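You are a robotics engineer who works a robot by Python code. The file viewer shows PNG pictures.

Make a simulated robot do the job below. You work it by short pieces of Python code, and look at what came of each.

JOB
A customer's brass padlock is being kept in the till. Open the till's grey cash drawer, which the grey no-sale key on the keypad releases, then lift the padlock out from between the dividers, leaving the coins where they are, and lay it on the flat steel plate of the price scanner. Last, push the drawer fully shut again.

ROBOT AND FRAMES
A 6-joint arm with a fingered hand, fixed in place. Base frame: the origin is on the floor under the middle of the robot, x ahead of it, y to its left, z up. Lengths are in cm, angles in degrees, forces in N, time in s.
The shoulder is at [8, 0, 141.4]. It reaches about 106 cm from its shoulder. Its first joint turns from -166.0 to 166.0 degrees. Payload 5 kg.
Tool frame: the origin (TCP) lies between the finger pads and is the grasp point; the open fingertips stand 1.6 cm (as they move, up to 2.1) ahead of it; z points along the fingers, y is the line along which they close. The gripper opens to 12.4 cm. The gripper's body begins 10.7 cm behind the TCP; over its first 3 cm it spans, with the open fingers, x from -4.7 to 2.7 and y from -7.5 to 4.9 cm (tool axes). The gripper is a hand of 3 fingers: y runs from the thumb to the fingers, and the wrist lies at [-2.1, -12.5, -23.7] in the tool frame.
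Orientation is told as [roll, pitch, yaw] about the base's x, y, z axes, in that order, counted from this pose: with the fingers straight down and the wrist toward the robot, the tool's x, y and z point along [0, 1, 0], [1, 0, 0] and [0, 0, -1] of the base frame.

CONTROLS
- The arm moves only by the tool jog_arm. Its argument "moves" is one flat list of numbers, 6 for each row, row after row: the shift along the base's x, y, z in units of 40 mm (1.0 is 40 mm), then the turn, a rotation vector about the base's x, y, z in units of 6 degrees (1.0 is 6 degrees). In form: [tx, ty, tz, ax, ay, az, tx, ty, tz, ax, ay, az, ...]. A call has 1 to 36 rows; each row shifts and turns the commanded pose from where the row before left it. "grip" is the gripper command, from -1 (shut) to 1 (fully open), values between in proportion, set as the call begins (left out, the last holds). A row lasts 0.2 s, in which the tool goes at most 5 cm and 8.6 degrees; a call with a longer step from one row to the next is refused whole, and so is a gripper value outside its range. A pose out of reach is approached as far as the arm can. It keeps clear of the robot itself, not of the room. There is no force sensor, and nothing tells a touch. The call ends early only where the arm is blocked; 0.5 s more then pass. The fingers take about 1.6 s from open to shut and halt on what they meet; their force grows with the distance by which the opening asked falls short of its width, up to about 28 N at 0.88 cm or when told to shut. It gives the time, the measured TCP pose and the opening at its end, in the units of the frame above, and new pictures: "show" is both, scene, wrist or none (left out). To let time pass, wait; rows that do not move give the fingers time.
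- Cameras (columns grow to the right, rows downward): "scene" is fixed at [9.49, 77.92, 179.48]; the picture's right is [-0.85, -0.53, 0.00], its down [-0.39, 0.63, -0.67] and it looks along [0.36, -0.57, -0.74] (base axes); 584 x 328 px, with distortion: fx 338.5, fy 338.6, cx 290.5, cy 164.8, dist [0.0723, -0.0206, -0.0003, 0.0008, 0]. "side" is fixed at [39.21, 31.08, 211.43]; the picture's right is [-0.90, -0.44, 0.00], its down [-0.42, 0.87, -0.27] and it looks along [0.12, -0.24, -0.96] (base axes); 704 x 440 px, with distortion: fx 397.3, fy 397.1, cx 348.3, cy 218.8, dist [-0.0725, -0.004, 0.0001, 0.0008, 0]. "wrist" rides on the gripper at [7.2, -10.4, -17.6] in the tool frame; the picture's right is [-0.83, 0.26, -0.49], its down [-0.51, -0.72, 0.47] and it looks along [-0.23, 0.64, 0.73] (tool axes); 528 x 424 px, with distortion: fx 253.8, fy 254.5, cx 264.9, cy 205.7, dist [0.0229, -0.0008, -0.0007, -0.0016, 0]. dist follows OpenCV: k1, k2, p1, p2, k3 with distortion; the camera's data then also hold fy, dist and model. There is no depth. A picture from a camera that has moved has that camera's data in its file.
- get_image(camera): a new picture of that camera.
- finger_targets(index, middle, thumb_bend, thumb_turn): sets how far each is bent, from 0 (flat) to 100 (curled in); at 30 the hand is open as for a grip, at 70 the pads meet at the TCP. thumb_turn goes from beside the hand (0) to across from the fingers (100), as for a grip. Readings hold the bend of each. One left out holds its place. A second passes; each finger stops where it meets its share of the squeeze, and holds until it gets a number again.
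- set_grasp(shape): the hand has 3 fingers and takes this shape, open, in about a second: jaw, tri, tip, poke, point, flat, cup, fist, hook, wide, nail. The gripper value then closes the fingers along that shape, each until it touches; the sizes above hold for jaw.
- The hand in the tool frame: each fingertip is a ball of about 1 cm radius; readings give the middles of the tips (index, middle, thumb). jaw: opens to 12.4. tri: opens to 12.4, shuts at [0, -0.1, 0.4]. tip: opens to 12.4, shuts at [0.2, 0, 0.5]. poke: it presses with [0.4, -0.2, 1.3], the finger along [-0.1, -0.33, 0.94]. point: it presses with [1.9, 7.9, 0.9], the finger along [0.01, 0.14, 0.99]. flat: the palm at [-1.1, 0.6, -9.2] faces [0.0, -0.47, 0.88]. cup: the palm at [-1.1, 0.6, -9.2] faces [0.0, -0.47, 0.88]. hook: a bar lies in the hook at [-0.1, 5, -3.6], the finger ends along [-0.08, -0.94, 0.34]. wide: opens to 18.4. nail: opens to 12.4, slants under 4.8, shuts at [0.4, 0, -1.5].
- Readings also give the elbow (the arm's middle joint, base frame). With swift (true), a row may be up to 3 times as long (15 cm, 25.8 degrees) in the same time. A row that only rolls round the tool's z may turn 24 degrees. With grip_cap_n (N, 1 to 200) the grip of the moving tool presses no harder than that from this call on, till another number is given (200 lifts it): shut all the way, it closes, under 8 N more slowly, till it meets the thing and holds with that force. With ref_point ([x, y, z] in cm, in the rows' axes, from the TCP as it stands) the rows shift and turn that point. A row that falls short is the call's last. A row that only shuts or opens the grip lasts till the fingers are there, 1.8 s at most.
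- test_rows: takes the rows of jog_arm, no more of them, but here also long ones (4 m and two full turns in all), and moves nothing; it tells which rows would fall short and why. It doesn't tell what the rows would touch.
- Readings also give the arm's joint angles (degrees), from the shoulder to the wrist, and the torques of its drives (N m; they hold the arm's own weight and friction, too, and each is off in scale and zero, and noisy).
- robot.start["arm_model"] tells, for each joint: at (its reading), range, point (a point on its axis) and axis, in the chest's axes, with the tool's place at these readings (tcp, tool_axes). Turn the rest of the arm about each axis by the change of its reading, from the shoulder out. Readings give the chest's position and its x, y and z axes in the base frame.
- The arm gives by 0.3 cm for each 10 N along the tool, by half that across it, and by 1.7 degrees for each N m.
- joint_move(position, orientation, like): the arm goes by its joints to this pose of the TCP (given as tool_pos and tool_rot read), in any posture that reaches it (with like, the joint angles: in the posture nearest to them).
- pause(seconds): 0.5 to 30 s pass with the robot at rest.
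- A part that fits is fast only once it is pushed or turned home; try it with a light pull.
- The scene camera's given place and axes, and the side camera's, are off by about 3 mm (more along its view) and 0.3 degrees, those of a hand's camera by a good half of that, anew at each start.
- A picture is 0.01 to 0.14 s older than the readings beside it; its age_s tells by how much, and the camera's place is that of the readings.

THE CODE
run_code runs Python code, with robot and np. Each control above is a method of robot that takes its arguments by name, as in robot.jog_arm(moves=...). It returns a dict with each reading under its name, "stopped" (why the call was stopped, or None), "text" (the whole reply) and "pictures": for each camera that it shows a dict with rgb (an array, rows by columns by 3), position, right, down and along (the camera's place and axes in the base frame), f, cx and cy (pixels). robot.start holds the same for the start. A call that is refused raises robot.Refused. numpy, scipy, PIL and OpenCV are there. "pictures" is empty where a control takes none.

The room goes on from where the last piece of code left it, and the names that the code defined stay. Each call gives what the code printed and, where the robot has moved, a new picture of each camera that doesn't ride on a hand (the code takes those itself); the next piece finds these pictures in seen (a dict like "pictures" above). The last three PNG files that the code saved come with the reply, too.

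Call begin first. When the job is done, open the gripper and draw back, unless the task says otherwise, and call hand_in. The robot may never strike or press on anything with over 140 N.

Request:
begin()

```text
The code runs in /workdir/runs/start0.
time_s: 0.0
tool_pos: [45.73, -58.75, 106.62]
tool_rot: [0.0, 0.0, 0.1]
finger_gap: 12.35
shape: jaw
bend: [30.0, 30.0, 30.0, 97.0]
fingertips: [[0.96, 7.03, 0.36], [-1.64, 7.22, 0.47], [-0.06, -7.24, 0.16]]
joint angles: [67.5, 45.3, 0.0, 75.5, 34.7, -102.1, -54.3]
joint torques: [0.53, 25.78, -2.33, 7.66, 1.25, 0.68, 0.04]
elbow: [20.11, -29.85, 115.22]
chest position: [-0.01, -0.07, 141.38]
chest axes: [[1.0, 0.0, 0.0], [0.0, 1.0, 0.0001], [0.0, -0.0001, 1.0]]
at 0 s; pictures: scene, side
```

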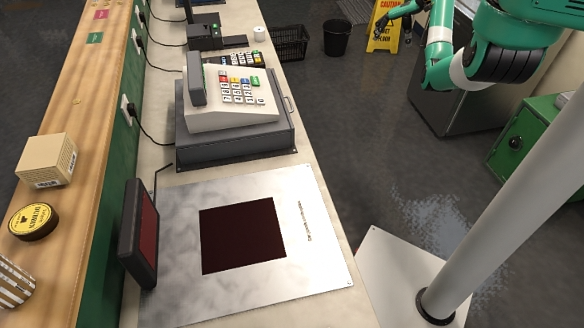

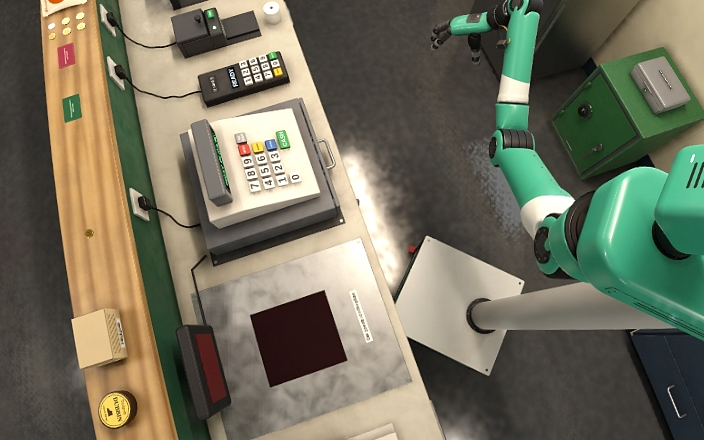

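```python
import numpy as np, cv2
from PIL import Image
print({k:v for k,v in robot.start.items() if k not in('pictures',)})
for k,p in robot.start['pictures'].items():
    print(k,{a:b for a,b in p.items() if a!='rgb'})
def save(p,name,scale=2,crop=None):
    im=p['rgb'] if isinstance(p,dict) else p
    if crop: im=im[crop[1]:crop[3],crop[0]:crop[2]]
    im=cv2.resize(im,None,fx=scale,fy=scale,interpolation=cv2.INTER_CUBIC)
    Image.fromarray(im).save(name)
S0=robot.start['pictures']
save(S0['side'],'side.png',5,(160,70,380,280))
save(S0['scene'],'scene.png',6,(150,30,330,180))
w=robot.get_image(camera='wrist')
print(w.keys())
save(w['pictures']['wrist'],'wrist.png',2)
print({a:b for a,b in w['pictures']['wrist'].items() if a!='rgb'})
```

```text
{'stopped': None, 'text': 'time_s: 0.0\ntool_pos: [45.73, -58.75, 106.62]\ntool_rot: [0.0, 0.0, 0.1]\nfinger_gap: 12.35\nshape: jaw\nbend: [30.0, 30.0, 30.0, 97.0]\nfingertips: [[0.96, 7.03, 0.36], [-1.64, 7.22, 0.47], [-0.06, -7.24, 0.16]]\njoint angles: [67.5, 45.3, 0.0, 75.5, 34.7, -102.1, -54.3]\njoint torques: [0.53, 25.78, -2.33, 7.66, 1.25, 0.68, 0.04]\nelbow: [20.11, -29.85, 115.22]\nchest position: [-0.01, -0.07, 141.38]\nchest axes: [[1.0, 0.0, 0.0], [0.0, 1.0, 0.0001], [0.0, -0.0001, 1.0]]', 'time_s': 0.0, 'tool_pos': [45.73, -58.75, 106.62], 'tool_rot': [0.0, 0.0, 0.1], 'finger_gap': 12.35, 'shape': 'jaw', 'bend': [30.0, 30.0, 30.0, 97.0], 'fingertips': [[0.96, 7.03, 0.36], [-1.64, 7.22, 0.47], [-0.06, -7.24, 0.16]], 'joint angles': [67.5, 45.3, 0.0, 75.5, 34.7, -102.1, -54.3], 'joint torques': [0.53, 25.78, -2.33, 7.66, 1.25, 0.68, 0.04], 'elbow': [20.11, -29.85, 115.22], 'chest position': [-0.01, -0.07, 141.38], 'chest axes': [[1.0, 0.0, 0.0], [0.0, 1.0, 0.0001], [0.0, -0.0001, 1.0]], 'arm_model': {'at': [67.49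, 45.26, 0.0, 75.5, 34.66, -102.15, -54.3], 'range': [[-164.0, 164.0], [-66.0, 124.0], [0.0, 0.0], [2.0, 147.0], [-164.0, 164.0], [-115.0, 55.0], [-172.0, 172.0]], 'point': [[8.0, 0.01, 10.69], [8.0, 0.01, 0.02], [11.39, -8.16, -8.74], [20.35, -29.8, -26.38], [25.0, -41.02, -23.76], [33.24, -60.88, -10.96], [37.45, -60.88, -16.55]], 'axis': [[0.0, -0.0001, -1.0], [-0.9238, -0.3829, 0.0], [0.0, 0.0, 0.0], [-0.9238, -0.3829, 0.0], [0.329, -0.7938, 0.5115], [-0.6485, -0.5837, -0.4887], [0.6018, -0.0001, -0.7986]], 'slides': [False, False, False, False, False, False, False], 'tcp': [45.72, -58.75, -34.71], 'tool_axes': [[-0.0001, 1.0, -0.0001], [1.0, 0.0001, 0.0], [0.0, -0.0001, -1.0]]}}
scene {'position': array([  9.49,  77.92, 179.48]), 'right': array([-0.8464, -0.5325,  0.    ]), 'down': array([-0.3939,  0.6261, -0.673 ]), 'along': array([ 0.3584, -0.5696, -0.7397]), 'f': 338.5, 'cx': 290.5, 'cy': 164.8, 'fy': 338.6, 'dist': array([ 0.0723, -0.0206, -0.0003,  0.0008,  0.    ]), 'model': 'radial', 'age_s': 0.033}
wrist {'position': array([ 35.26, -51.7 , 124.31]), 'right': array([ 0.2618, -0.8308,  0.4911]), 'down': array([-0.7226, -0.5061, -0.4709]), 'along': array([ 0.6398, -0.2317, -0.7328]), 'f': 253.8, 'cx': 264.9, 'cy': 205.7, 'fy': 254.5, 'dist': array([ 0.0229, -0.0008, -0.0007, -0.0016,  0.    ]), 'model': 'radial', 'age_s': 0.019}
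side {'position': array([ 39.21,  31.08, 211.43]), 'right': array([-0.8981, -0.4398,  0.    ]), 'down': array([-0.4236,  0.8651, -0.2685]), 'along': array([ 0.1181, -0.2412, -0.9633]), 'f': 397.3, 'cx': 348.3, 'cy': 218.8, 'fy': 397.1, 'dist': array([-0.0725, -0.004 ,  0.0001,  0.0008,  0.    ]), 'model': 'radial', 'age_s': 0.045}
dict_keys(['stopped', 'text', 'taken', 'pictures'])
{'position': array([ 35.26, -51.7 , 124.31]), 'right': array([ 0.2618, -0.8308,  0.4911]), 'down': array([-0.7226, -0.5061, -0.4709]), 'along': array([ 0.6398, -0.2317, -0.7328]), 'f': 253.8, 'cx': 264.9, 'cy': 205.7, 'fy': 254.5, 'dist': array([ 0.0229, -0.0008, -0.0007, -0.0016,  0.    ]), 'model': 'radial', 'age_s': 0.019}
at 0 s; pictures: side.png, scene.png, wrist.png
```

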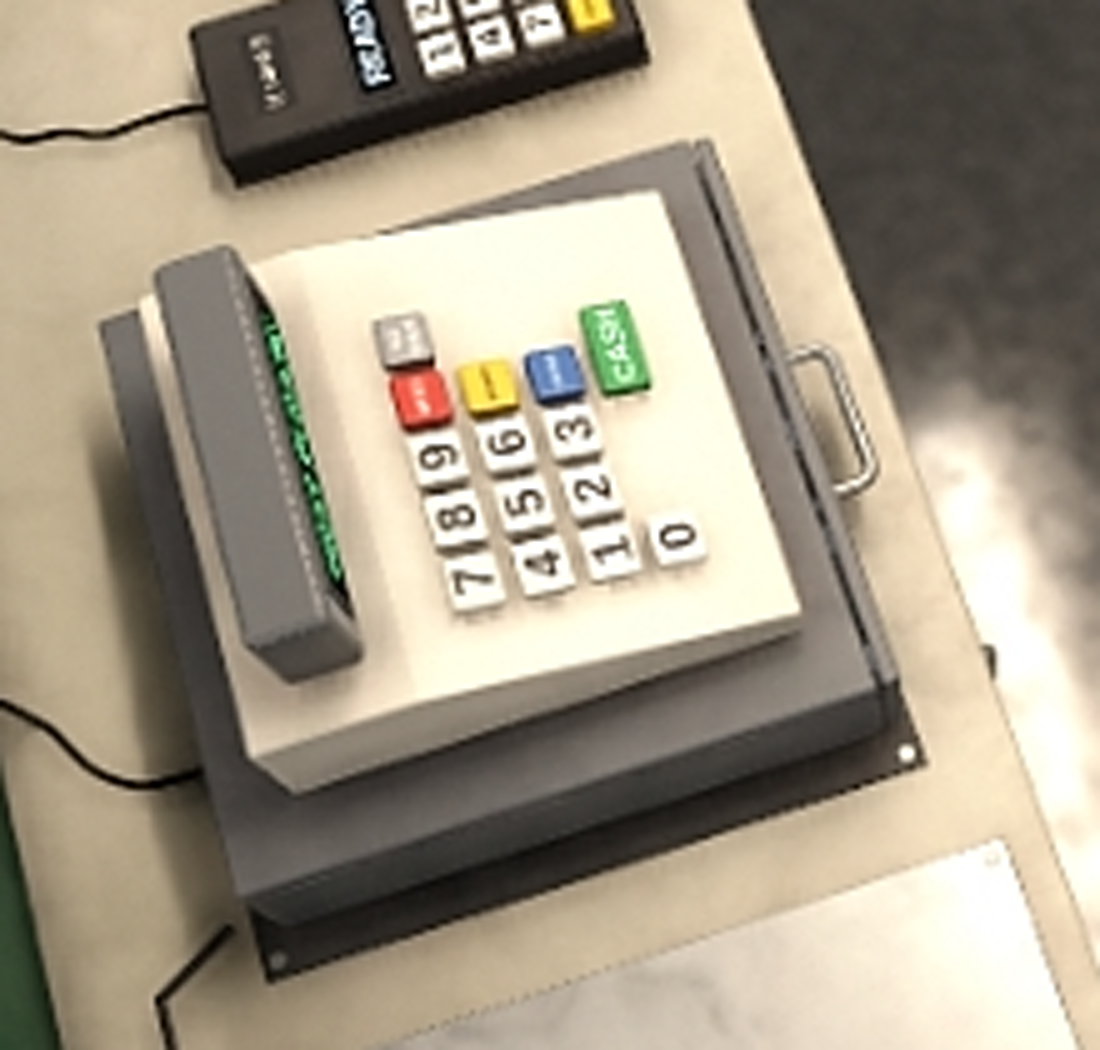

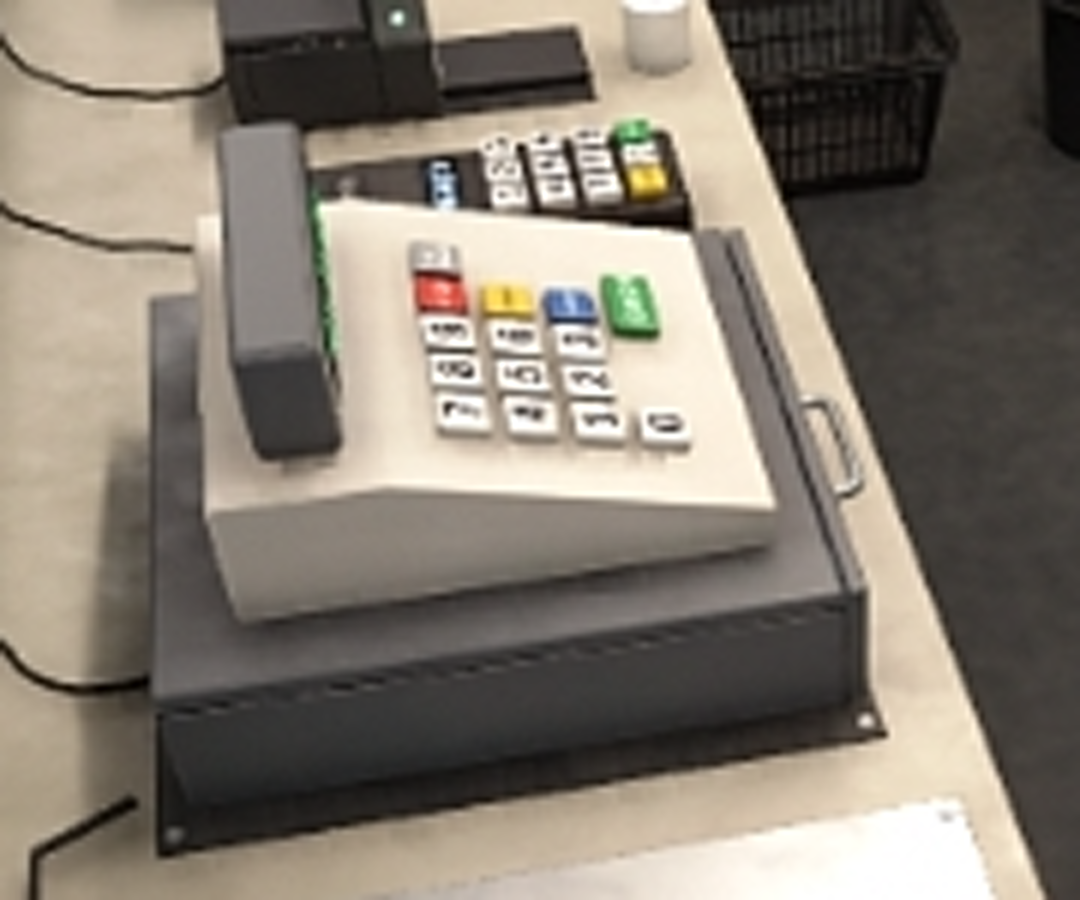

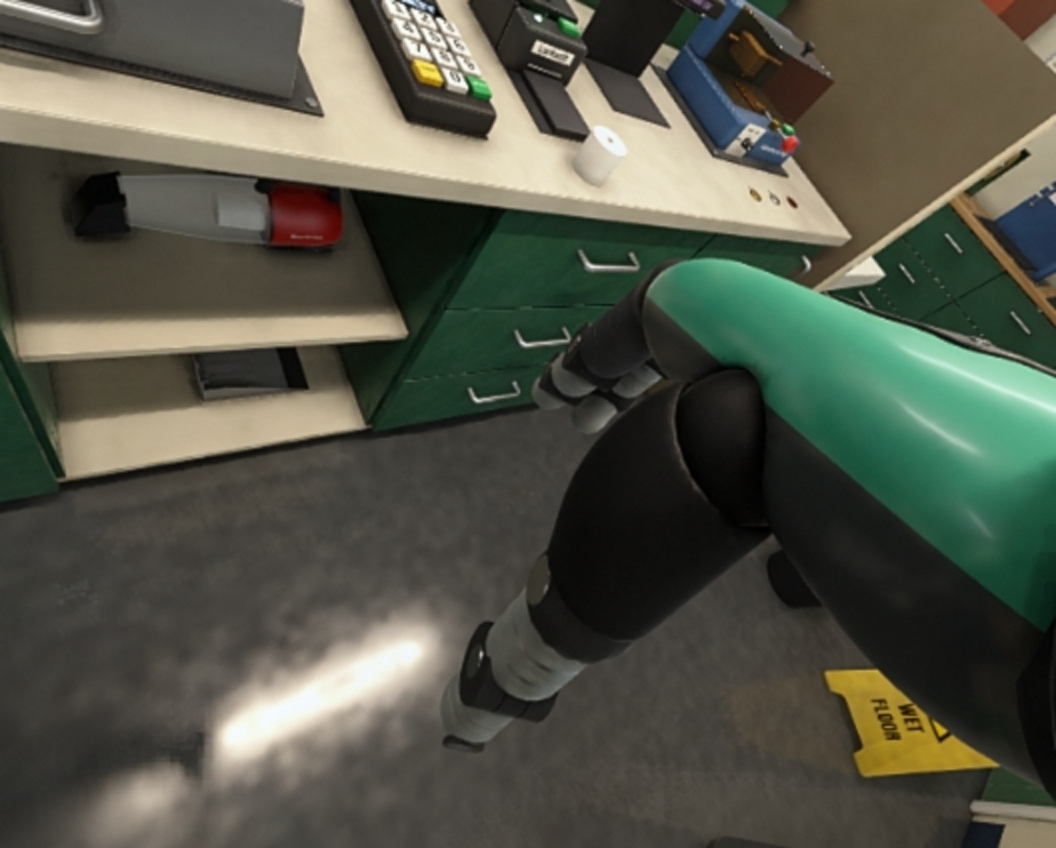

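```python
from scipy.spatial.transform import Rotation as Rot
def K(p): return np.array([[p['f'],0,p['cx']],[0,p.get('fy',p['f']),p['cy']],[0,0,1.]])
def Rm(p): return np.array([p['right'],p['down'],p['along']],float)
def ray(p,uv):
    x=cv2.undistortPoints(np.array([[uv]],float),K(p),np.array(p['dist'],float))[0,0]
    d=Rm(p).T@np.array([x[0],x[1],1.]); return np.array(p['position'],float),d/np.linalg.norm(d)
def proj(p,X):
    X=np.atleast_2d(np.array(X,float)); Xc=(X-p['position'])@Rm(p).T
    u,_=cv2.projectPoints(Xc,np.zeros(3),np.zeros(3),K(p),np.array(p['dist'],float)); return u[:,0]
def tri(*obs):
    A=np.zeros((3,3));b=np.zeros(3);L=[]
    for p,uv in obs:
        o,d=ray(p,uv);M=np.eye(3)-np.outer(d,d);A+=M;b+=M@o;L.append((o,M))
    X=np.linalg.solve(A,b); return X.round(2),[round(float(np.linalg.norm(M@(X-o))),2) for o,M in L]
def onz(p,uv,z):
    o,d=ray(p,uv); return (o+d*(z-o[2])/d[2]).round(2)
def un(uv,scale,crop): return ((uv[0]+.5)/scale-.5+crop[0],(uv[1]+.5)/scale-.5+crop[1])
sd=lambda u,v:(S0['side'],un((u,v),5,(160,70)))
sc=lambda u,v:(S0['scene'],un((u,v),6,(150,30)))
pts={'nosale':(sd(402,338),sc(435,254)),'red':(sd(421,398),sc(441,291)),'yellow':(sd(487,385),sc(507,298)),'blue':(sd(554,372),sc(570,303)),'cash':(sd(616,345),sc(630,303)),
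'7':(sd(474,579),sc(463,411)),'0':(sd(677,536),sc(664,424)),
'body FL':(sd(801,610),sc(775,510)),'body FR':(sd(659,192),sc(692,233)),'body BL':(sd(250,757),sc(209,515)),
'drawer top FL':(sd(896,680),sc(862,588)),'drawer top FR':(sd(709,140),sc(741,230)),
'screw FL':(sd(907,752),sc(866,720)),'screw BL':(sd(279,961),sc(175,834)),'plate screw':(sd(993,858),sc(948,816)),
'box BL':(sd(241,897),sc(156,700)),'box BR':(sd(100,322),sc(152,299)),
'disp top FL':(sd(324,620),sc(312,345)),'disp top FR':(sd(228,246),sc(295,125)),
'handle L':(sd(872,478),sc(855,485)),'handle R':(sd(826,351),sc(826,402)),
}
for k,o in pts.items(): print(k,tri(*o))
for n,a,b in [('glass1',(250,314),(199,210)),('glass2',(324,290),(273,197)),('glass3',(347,360),(287,257)),('glass4',(270,386),(202,275)),('plate1',(361,238),(310,164)),('plate2',(412,381),(354,286))]:
    print(n,tri((S0['side'],a),(S0['scene'],b)))
```

```text
nosale (array([ 90.63,  -2.93, 108.41]), [0.01, 0.01])
red (array([ 87.78,  -0.12, 108.32]), [0.05, 0.05])
yellow (array([ 85.16,  -2.88, 107.24]), [0.04, 0.04])
blue (array([ 82.45,  -5.6 , 106.33]), [0.02, 0.02])
cash (array([ 80.56,  -9.21, 104.98]), [0.0, 0.0])
7 (array([ 79.71,   7.92, 107.68]), [0.01, 0.01])
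0 (array([ 71.48,  -0.12, 104.98]), [0.05, 0.05])
body FL (array([ 63.69,  -0.16, 101.81]), [0.08, 0.08])
body FR (array([ 83.9 , -20.41, 103.  ]), [0.14, 0.14])
body BL (array([ 85.9 ,  22.28, 107.19]), [0.03, 0.03])
drawer top FL (array([57.18,  0.52, 99.22]), [0.12, 0.12])
drawer top FR (array([ 84.15, -26.6 ,  99.89]), [0.09, 0.09])
screw FL (array([55.89,  2.01, 90.11]), [0.12, 0.12])
screw BL (array([85.21, 31.35, 89.85]), [0.05, 0.05])
plate screw (array([48.  ,  5.57, 89.21]), [0.21, 0.21])
box BL (array([85.88, 29.12, 98.64]), [0.08, 0.08])
box BR (array([113.35,   1.51,  99.42]), [0.04, 0.04])
disp top FL (array([ 82.78,  15.01, 115.15]), [0.06, 0.06])
disp top FR (array([ 98.86,  -1.35, 115.25]), [0.03, 0.03])
handle L (array([ 65.27, -11.88,  95.1 ]), [0.01, 0.01])
handle R (array([ 71.94, -18.65,  94.86]), [0.08, 0.08])
glass1 (array([67.82, 40.38, 88.85]), [0.01, 0.01])
glass2 (array([50.71, 23.84, 89.17]), [0.28, 0.28])
glass3 (array([35.4 , 39.15, 88.52]), [0.26, 0.26])
glass4 (array([52.56, 55.93, 88.1 ]), [0.02, 0.02])
plate1 (array([47.71,  4.23, 88.97]), [0.16, 0.16])
plate2 (array([15.56, 36.22, 87.83]), [0.29, 0.29])
at 0 s; pictures: none, as the robot has not moved
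```

```python
R0=np.array([[0,1,0],[1,0,0],[0,0,-1.]]).T
def rpy2R(r): return Rot.from_euler('xyz',r,degrees=True).as_matrix()@R0
def R2rpy(R): return Rot.from_matrix(R@R0.T).as_euler('xyz',degrees=True)
U=np.array([1,1,0])/2**.5; V=np.array([-1,1,0])/2**.5; Z=np.array([0,0,1.])
def W(u,v,z): return u*U+v*V+z*Z
def C(X): X=np.array(X,float); return np.array([X@U,X@V,X[...,2]]).T.round(2)
AM=robot.start['arm_model']; CH=np.array(robot.start['chest position'])
def fk(q):
    Rr=np.eye(3);t=np.zeros(3);P=[]
    for i in range(7):
        p=np.array(AM['point'][i]);a=np.array(AM['axis'][i])
        P.append(Rr@p+t+CH)
        if np.linalg.norm(a)<.5: continue
        Ri=Rot.from_rotvec(a/np.linalg.norm(a)*np.radians(q[i]-AM['at'][i])).as_matrix()
        t=t+Rr@(p-Ri@p);Rr=Rr@Ri
    return Rr@np.array(AM['tcp'])+t+CH, Rr@np.array(AM['tool_axes']).T, np.array(P)
from scipy.optimize import least_squares
idx=[0,1,3,4,5,6]; lo=np.array(AM['range'])[idx,0]; hi=np.array(AM['range'])[idx,1]
def ik(pos,R,q0):
    def full(x): q=np.zeros(7);q[idx]=x;return q
    def f(x):
        p,Rr,_=fk(full(x)); return np.r_[p-pos,30*Rot.from_matrix(Rr@R.T).as_rotvec()]
    s=least_squares(f,np.clip(np.array(q0)[idx],lo+1e-3,hi-1e-3),bounds=(lo,hi)); return full(s.x),np.linalg.norm(s.fun)
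last=robot.start
def cur(): return np.array(last['tool_pos']),rpy2R(last['tool_rot'])
def rows(p0,Ra,p1,Rb,step=3.0,ang=6.0):
    d=np.array(p1)-p0; rv=np.degrees(Rot.from_matrix(Rb@Ra.T).as_rotvec())
    n=int(max(1,np.ceil(np.linalg.norm(d)/step),np.ceil(np.linalg.norm(rv)/ang)))
    return [list(np.r_[d/n/4,rv/n/6])]*n
def rep(r):
    print('t',r['time_s'],'pos',r['tool_pos'],'uvz',C(r['tool_pos']),'rot',r['tool_rot'],'gap',r['finger_gap'],'stop',r['stopped'],'\n   q',r['joint angles'],'tq',r['joint torques'],'elbow',r['elbow'])
def jog(rw,quiet=False,**kw):
    global last
    for i in range(0,len(rw),36):
        r=robot.jog_arm(moves=[float(x) for row in rw[i:i+36] for x in row],**kw); last=r
        if r['stopped']: break
    if not quiet: rep(r)
    return r
def go(p,R=None,step=3.0,ang=6.0,**kw):
    p0,Ra=cur(); return jog(rows(p0,Ra,p,Ra if R is None else R,step,ang),**kw)
def test(p,R=None):
    p0,Ra=cur(); rw=rows(p0,Ra,p,Ra if R is None else R,4.5,8)
    print(robot.test_rows(moves=[float(x) for row in rw for x in row])['text'])
def pathcheck(wps,q=None,n=6):
    p0,Ra=cur(); q=np.array(last['joint angles']) if q is None else q
    for p1,Rb in wps:
        rv=Rot.from_matrix(Rb@Ra.T).as_rotvec()
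        for s in np.linspace(0,1,n+1)[1:]:
            q,e=ik(p0+(p1-p0)*s,Rot.from_rotvec(rv*s).as_matrix()@Ra,q); P=fk(q)[2]
            print(' q',q.round(0),'err',round(e,2),'elbow',C(P[3]).round(0),'wrist',C(P[5]).round(0))
        print('--'); p0,Ra=p1,Rb
def wimg(name=None,scale=2):
    p=robot.get_image(camera='wrist')['pictures']['wrist']
    if name: save(p,name,scale)
    return p
for k,o in pts.items(): print(k,C(tri(*o)[0]))
print(C(cur()[0]))
pathcheck([(np.array([48,-56,122.]),rpy2R([0,0,0])),(W(45,-66,124),rpy2R([0,-15,15]))])
```

```text
nosale [ 62.01 -66.16 108.41]
red [ 61.98 -62.15 108.32]
yellow [ 58.18 -62.25 107.24]
blue [ 54.34 -62.26 106.33]
cash [ 50.45 -63.48 104.98]
7 [ 61.96 -50.76 107.68]
0 [ 50.46 -50.63 104.98]
body FL [ 44.92 -45.15 101.81]
body FR [ 44.89 -73.76 103.  ]
body BL [ 76.49 -44.99 107.19]
drawer top FL [ 40.8  -40.06  99.22]
drawer top FR [ 40.69 -78.31  99.89]
screw FL [ 40.94 -38.1   90.11]
screw BL [ 82.42 -38.08  89.85]
plate screw [ 37.88 -30.    89.21]
box BL [ 81.32 -40.14  98.64]
box BR [ 81.22 -79.08  99.42]
disp top FL [ 69.15 -47.92 115.15]
disp top FR [ 68.95 -70.86 115.25]
handle L [ 37.75 -54.55  95.1 ]
handle R [ 37.68 -64.06  94.86]
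[ -9.21 -73.88 106.62]
 q [  67.   47.    0.   77.   35. -105.  -52.] err 0.0 elbow [ -7. -36. 116.] wrist [-19. -67. 133.]
 q [  67.   48.    0.   79.   35. -107.  -50.] err 0.0 elbow [ -7. -37. 117.] wrist [-18. -66. 136.]
 q [  66.   50.    0.   80.   36. -109.  -48.] err 0.0 elbow [ -7. -38. 118.] wrist [-18. -66. 138.]
 q [  66.   52.    0.   81.   36. -111.  -46.] err 0.0 elbow [ -7. -38. 119.] wrist [-17. -66. 141.]
 q [  65.   54.    0.   82.   36. -113.  -44.] err 0.0 elbow [ -7. -39. 120.] wrist [-17. -66. 143.]
 q [  65.   56.    0.   82.   37. -115.  -42.] err 0.0 elbow [ -7. -40. 121.] wrist [-16. -66. 146.]
--
 q [  59.   52.    0.   90.   38. -115.  -36.] err 0.0 elbow [ -3. -40. 119.] wrist [ -9. -65. 146.]
 q [  52.   49.    0.   96.   38. -114.  -31.] err 0.0 elbow [  2. -39. 117.] wrist [ -1. -63. 145.]
 q [  45.   47.    0.  100.   37. -112.  -27.] err 0.0 elbow [  6. -39. 116.] wrist [  6. -62. 145.]
 q [  37.   46.    0.  101.   35. -108.  -24.] err 0.0 elbow [ 10. -38. 116.] wrist [ 13. -61. 145.]
 q [  29.   46.    0.  100.   32. -103.  -22.] err 0.0 elbow [ 14. -37. 116.] wrist [ 21. -60. 144.]
 q [ 22.  47.   0.  97.  29. -98. -21.] err 0.0 elbow [ 19. -36. 116.] wrist [ 28. -59. 144.]
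--
at 0 s; pictures: none, as the robot has not moved
```

```python
r=go([48,-56,121],rpy2R([0,-10,0]))
last=robot.set_grasp(shape='poke'); print(last['text'])
r=go(W(42,-66,124),rpy2R([0,-15,15]))
w1=wimg('wrist.png')
```

```text
t 1.5 pos [47.9, -56.06, 121.27] uvz [ -5.77 -73.51 121.27] rot [-0.3, -9.9, -0.1] gap 12.34 stop None 
   q [68.0, 50.8, 0.0, 86.3, 45.2, -108.1, -41.8] tq [0.65, 26.0, -2.17, 6.3, 1.27, 1.25, 0.03] elbow [21.15, -32.18, 118.2]
time_s: 3.1
tool_pos: [47.78, -56.12, 121.17]
tool_rot: [-0.3, -9.9, 0.0]
finger_gap: 0.0
shape: poke
bend: [67.0, 89.0, 100.0, 94.0]
fingertips: [[0.31, 0.93, 0.57], [-1.33, -0.4, -4.94], [1.4, 0.14, -4.63]]
joint angles: [68.1, 50.7, 0.0, 86.4, 45.3, -108.1, -41.8]
joint torques: [0.75, 26.1, -2.22, 6.21, 1.1, 1.2, 0.04]
elbow: [20.88, -32.11, 118.14]
chest position: [-0.01, -0.07, 141.38]
chest axes: [[1.0, 0.0, 0.0], [0.0, 1.0, 0.0001], [0.0, -0.0001, 1.0]]
t 7.0 pos [76.51, -16.9, 123.97] uvz [ 42.15 -66.05 123.97] rot [0.3, -14.9, 14.6] gap 0.0 stop None 
   q [24.8, 46.2, 0.0, 99.6, 30.7, -99.8, -21.1] tq [1.0, 23.88, -2.23, 6.25, 0.84, 1.69, 0.06] elbow [37.56, -13.58, 115.25]
at 7 s; pictures: scene, side, wrist.png
```

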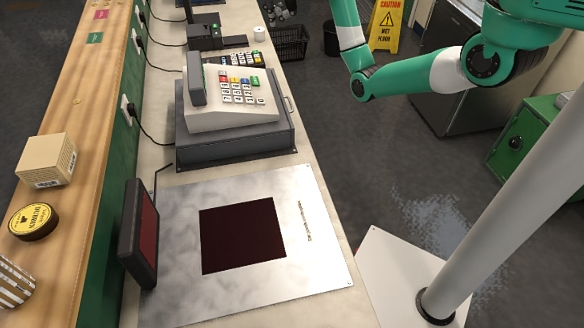

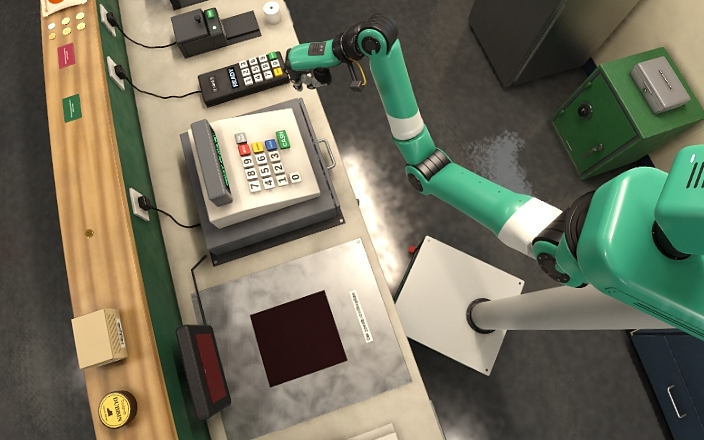

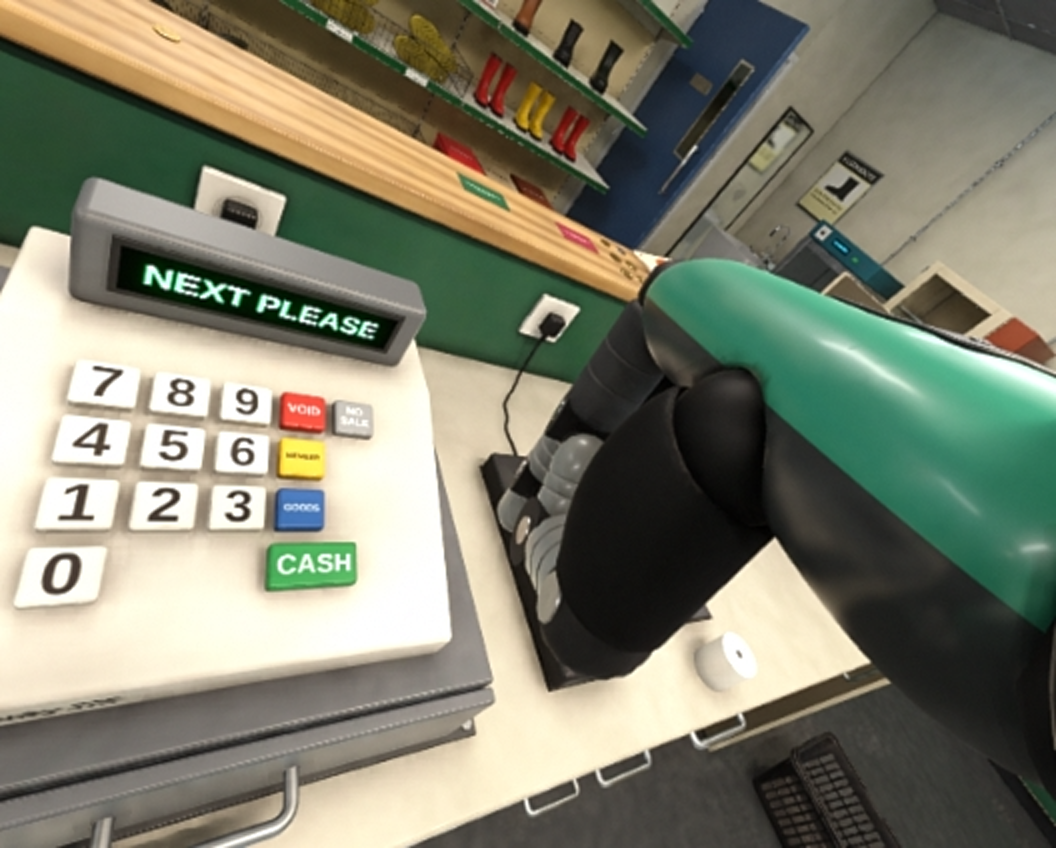

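```python
wr=lambda p,u,v,s=2:(p,un((u,v),s,(0,0)))
wp={'nosale':(353,418),'red':(303,412),'yellow':(302,458),'blue':(300,509),'cash':(312,564),'7':(104,384),'0':(62,575),'body FR':(450,641),'drawer top FR':(494,689)}
for k,uv in wp.items():
    X,e=tri(*pts[k],wr(w1,*uv)); X2,e2=tri(pts[k][0],wr(w1,*uv)); print(k,C(X),e,C(X2),e2)
r=jog([[0]*6]*3,grip=-1); print(r['bend'],r['fingertips'])
w1b=wimg('wrist.png')
```

```text
nosale [ 61.94 -66.59 107.73] [0.17, 0.36, 0.42] [ 62.15 -66.79 107.02] [0.16, 0.16]
red [ 61.91 -62.68 107.59] [0.16, 0.37, 0.36] [ 62.08 -62.8  106.96] [0.09, 0.09]
yellow [ 58.09 -62.66 106.67] [0.2, 0.26, 0.3] [ 58.29 -62.83 106.01] [0.1, 0.1]
blue [ 54.22 -62.59 105.84] [0.17, 0.24, 0.3] [ 54.38 -62.76 105.18] [0.11, 0.11]
cash [ 50.38 -63.48 104.86] [0.09, 0.11, 0.2] [ 50.42 -63.55 104.58] [0.13, 0.13]
7 [ 61.91 -50.9  107.4 ] [0.1, 0.15, 0.19] [ 61.99 -50.9  107.15] [0.1, 0.1]
0 [ 50.39 -50.88 104.64] [0.15, 0.11, 0.12] [ 50.49 -50.92 104.25] [0.04, 0.04]
body FR [ 44.78 -73.89 102.75] [0.25, 0.13, 0.25] [ 44.96 -74.55 101.56] [0.12, 0.12]
drawer top FR [ 40.89 -77.99 100.32] [0.09, 0.3, 0.32] [ 40.91 -77.24 101.62] [0.03, 0.03]
t 7.8 pos [76.52, -16.9, 123.95] uvz [ 42.16 -66.06 123.95] rot [0.3, -15.0, 14.6] gap 0.0 stop None 
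   q [24.8, 46.1, 0.0, 99.7, 30.8, -99.7, -21.1] tq [0.73, 24.1, -2.15, 5.99, 0.8, 1.6, 0.05] elbow [37.42, -13.55, 115.29]
[70.0, 93.0, 100.0, 100.0] [[0.39, 0.17, 0.35], [-1.31, -0.52, -5.71], [0.76, -0.4, -5.03]]
at 8 s; pictures: scene, side, wrist.png
```

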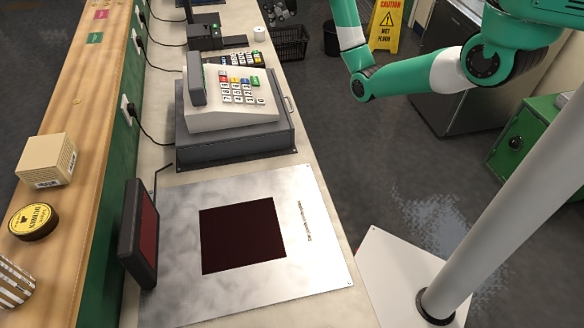

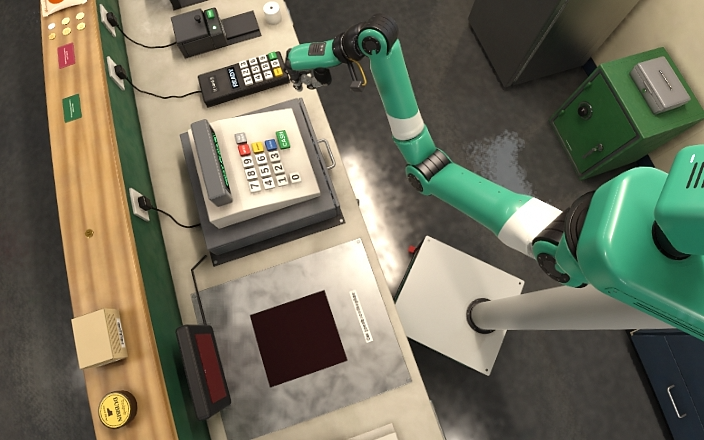

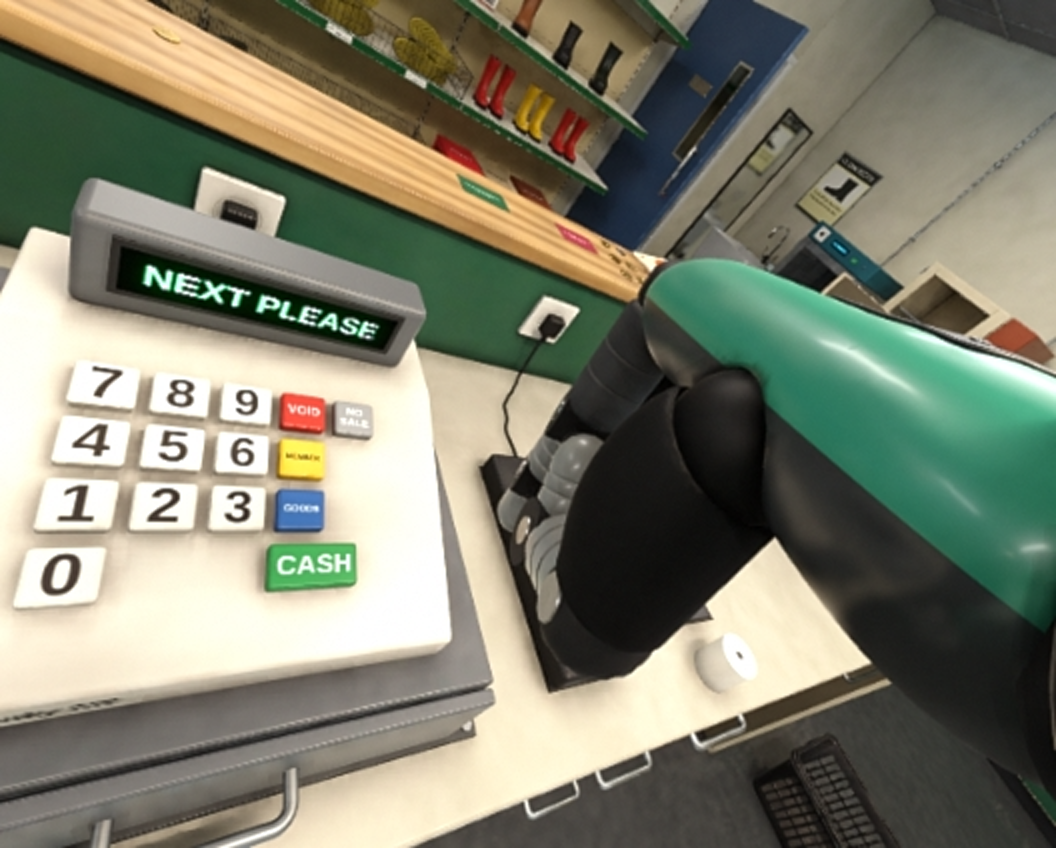

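```python
KEY=W(62.05,-66.6,107.4)
N=-np.sin(np.radians(14))*U+np.cos(np.radians(14))*Z
Rk=rpy2R([0,-22,30])
tipc=np.array([0.39,0.17,0.35])
def keypose(h): return KEY+N*(h+1.0)-Rk@tipc
pathcheck([(keypose(8),Rk),(keypose(-1),Rk)],n=3)
test(keypose(8),Rk)
```

```text
q [ 21.  46.   0.  93.  32. -92. -25.] err 0.0 elbow [ 19. -35. 115.] wrist [ 30. -60. 140.]
 q [ 18.  47.   0.  85.  35. -84. -31.] err 0.0 elbow [ 21. -35. 116.] wrist [ 34. -62. 137.]
 q [ 15.  49.   0.  74.  38. -77. -38.] err 0.0 elbow [ 23. -35. 117.] wrist [ 39. -64. 134.]
--
 q [ 14.  48.   0.  72.  39. -74. -40.] err 0.0 elbow [ 23. -34. 116.] wrist [ 40. -64. 131.]
 q [ 14.  46.   0.  69.  39. -70. -42.] err 0.0 elbow [ 23. -34. 116.] wrist [ 41. -64. 128.]
 q [ 13.  46.   0.  66.  40. -67. -44.] err 0.0 elbow [ 23. -33. 115.] wrist [ 41. -64. 125.]
--
every row is in reach
fingertips at the last pose, as now bent (base frame): [[89.5, -4.7, 116.1], [87.8, -7.7, 121.5], [87.0, -5.7, 120.9]]
at 8 s; pictures: scene, side
```

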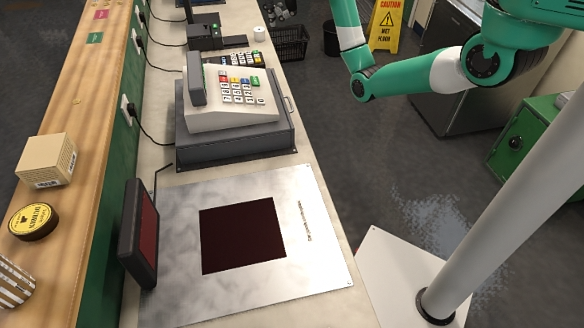

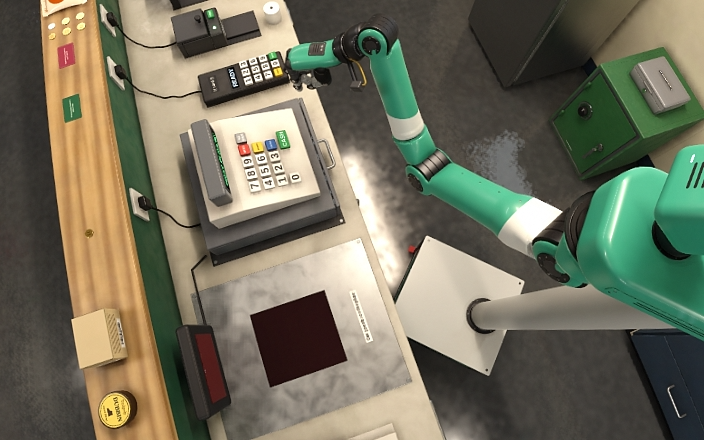

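```python
r=go(keypose(6),Rk)
r=jog([[0]*6]*2)
w2=wimg('wrist.png')
print(proj(w2,[KEY])*2, r['fingertips'])
```

```text
t 9.5 pos [89.89, -5.02, 114.6] uvz [ 60.01 -67.11 114.6 ] rot [0.0, -22.1, 30.1] gap 0.0 stop None 
   q [14.7, 48.4, 0.0, 71.8, 38.9, -74.6, -39.1] tq [-0.33, 26.91, -2.0, 8.62, 1.28, 1.44, 0.12] elbow [40.66, -8.32, 116.76]
t 10.0 pos [89.88, -4.99, 114.58] uvz [ 60.03 -67.08 114.58] rot [0.1, -22.1, 30.0] gap 0.0 stop None 
   q [14.7, 48.2, 0.0, 72.0, 38.9, -74.5, -39.1] tq [0.79, 26.91, -2.13, 8.78, 1.35, 1.47, 0.07] elbow [40.65, -8.63, 116.59]
[[438.70165196 570.07121164]] [[0.39, 0.17, 0.35], [-1.31, -0.52, -5.71], [0.76, -0.4, -5.03]]
at 10 s; pictures: scene, side, wrist.png
```

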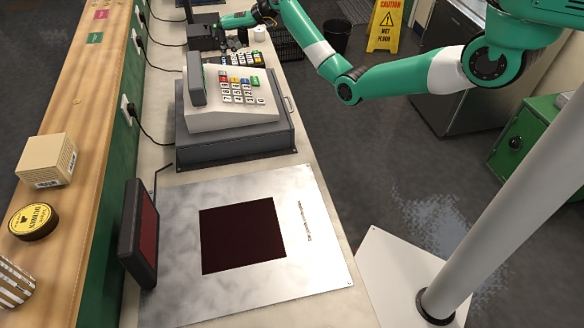

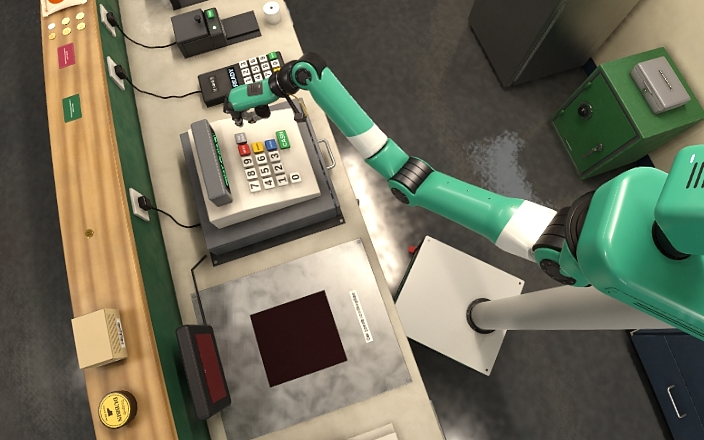

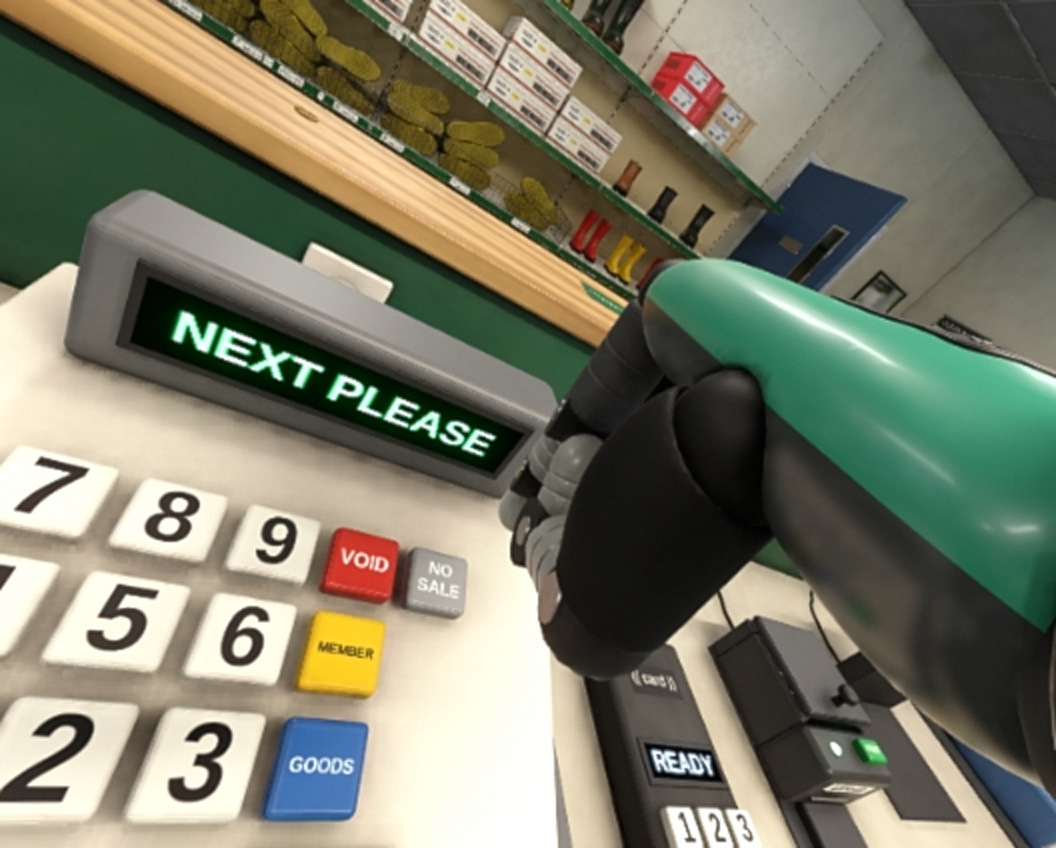

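```python
wp2={'nosale':(438,580),'red':(364,562),'yellow':(345,652),'blue':(320,767),'7':(55,488)}
for k,uv in wp2.items():
    X,e=tri(wr(w1,*wp[k]),wr(w2,*uv)); X2,e2=tri(pts[k][0],wr(w1,*wp[k]),wr(w2,*uv)); print(k,C(X),e,C(X2),e2)
p,R=cur(); print(proj(w2,[p+R@tipc])*2+.5)
print(proj(seen['side'],[p+R@tipc]),proj(seen['scene'],[p+R@tipc]))
save(seen['side'],'side.png',8,(200,70,320,170)); save(seen['scene'],'scene.png',8,(190,0,290,100))
```

```text
nosale [ 60.46 -65.83 108.72] [0.03, 0.03] [ 62.15 -66.88 106.82] [0.19, 0.19, 0.17]
red [ 60.49 -62.21 108.65] [0.05, 0.05] [ 62.08 -62.87 106.84] [0.09, 0.13, 0.11]
yellow [ 57.19 -62.34 107.37] [0.04, 0.04] [ 58.25 -62.89 105.86] [0.13, 0.14, 0.17]
blue [ 53.77 -62.45 106.03] [0.06, 0.06] [ 54.3  -62.8  105.11] [0.16, 0.13, 0.17]
7 [ 62.97 -50.81 105.85] [0.11, 0.11] [ 62.05 -51.   106.95] [0.07, 0.19, 0.14]
[[521.15680367 510.92387417]]
[[239.59358947 123.57768394]] [[223.84516597  56.03688141]]
at 10 s; pictures: side.png, scene.png
```

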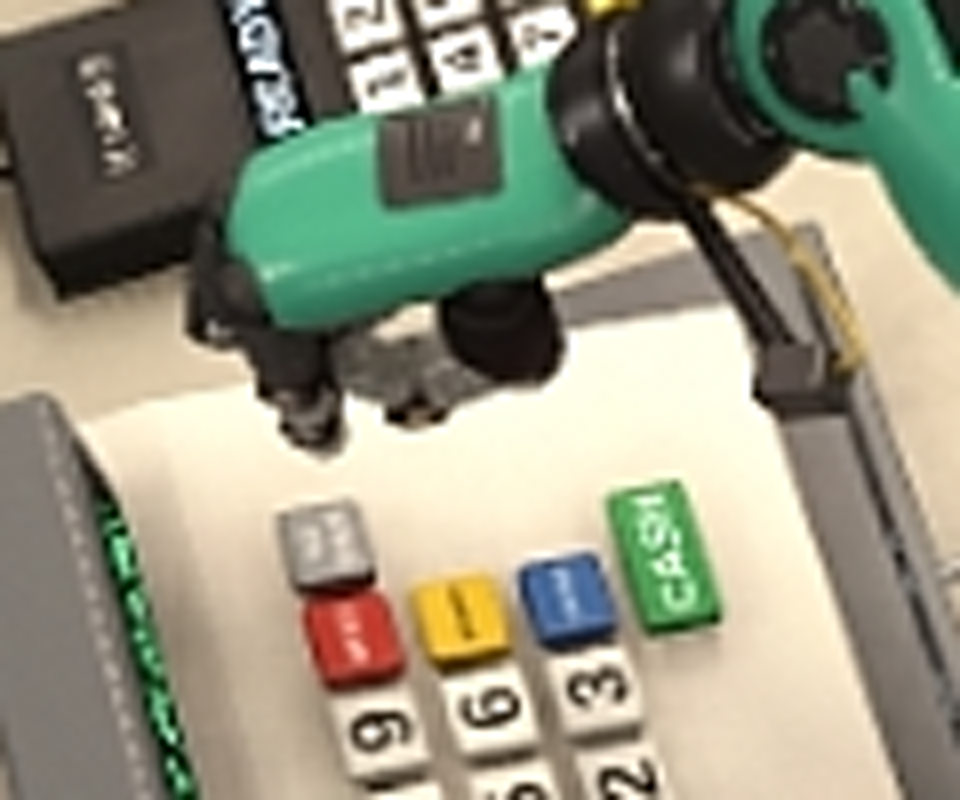

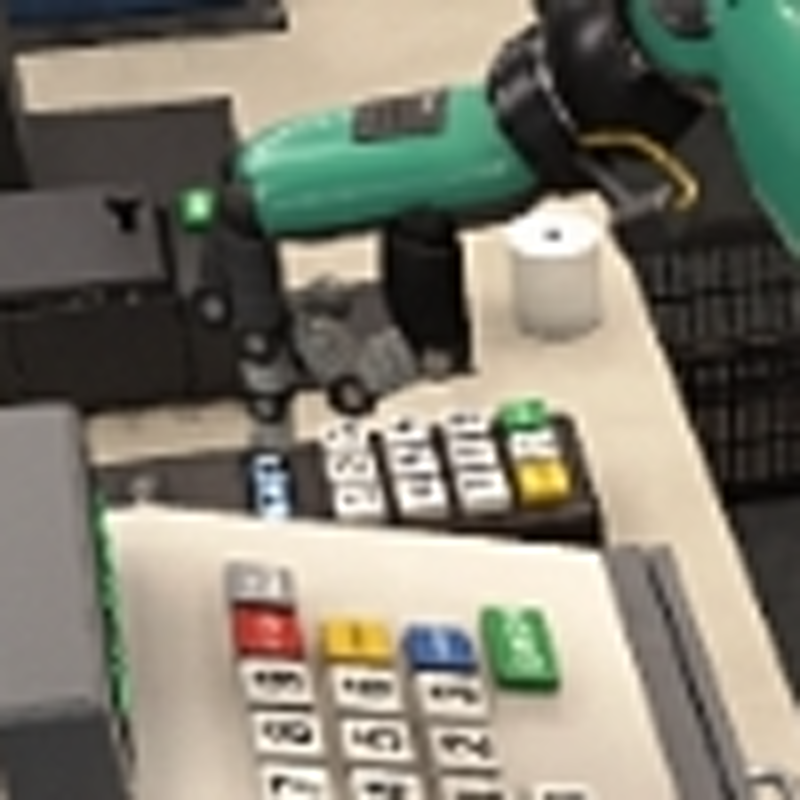

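```python
KEY=W(62.1,-66.85,106.9)
r=go(keypose(1.0),Rk,step=1.5)
w3=wimg()
save(w3,'wrist.png',5,(170,190,330,330))
p,R=cur(); print((proj(w3,[KEY,p+R@tipc])-[170,190]+.5)*5)
s=robot.get_image(camera='scene')['pictures']['scene']; save(s,'scene.png',10,(190,30,270,110))
s=robot.get_image(camera='side')['pictures']['side']; save(s,'side.png',10,(200,90,290,170))
```

```text
t 11.3 pos [90.72, -3.98, 109.01] uvz [ 61.33 -66.96 109.01] rot [0.1, -22.1, 30.0] gap 0.0 stop None 
   q [13.7, 46.0, 0.0, 67.3, 39.7, -68.6, -43.1] tq [0.72, 26.64, -2.1, 9.13, 1.29, 1.32, 0.13] elbow [39.91, -8.01, 115.43]
[[404.59733602 385.17913731]
 [455.25042858 334.11242636]]
at 11 s; pictures: scene, side, wrist.png, scene.png, side.png
```

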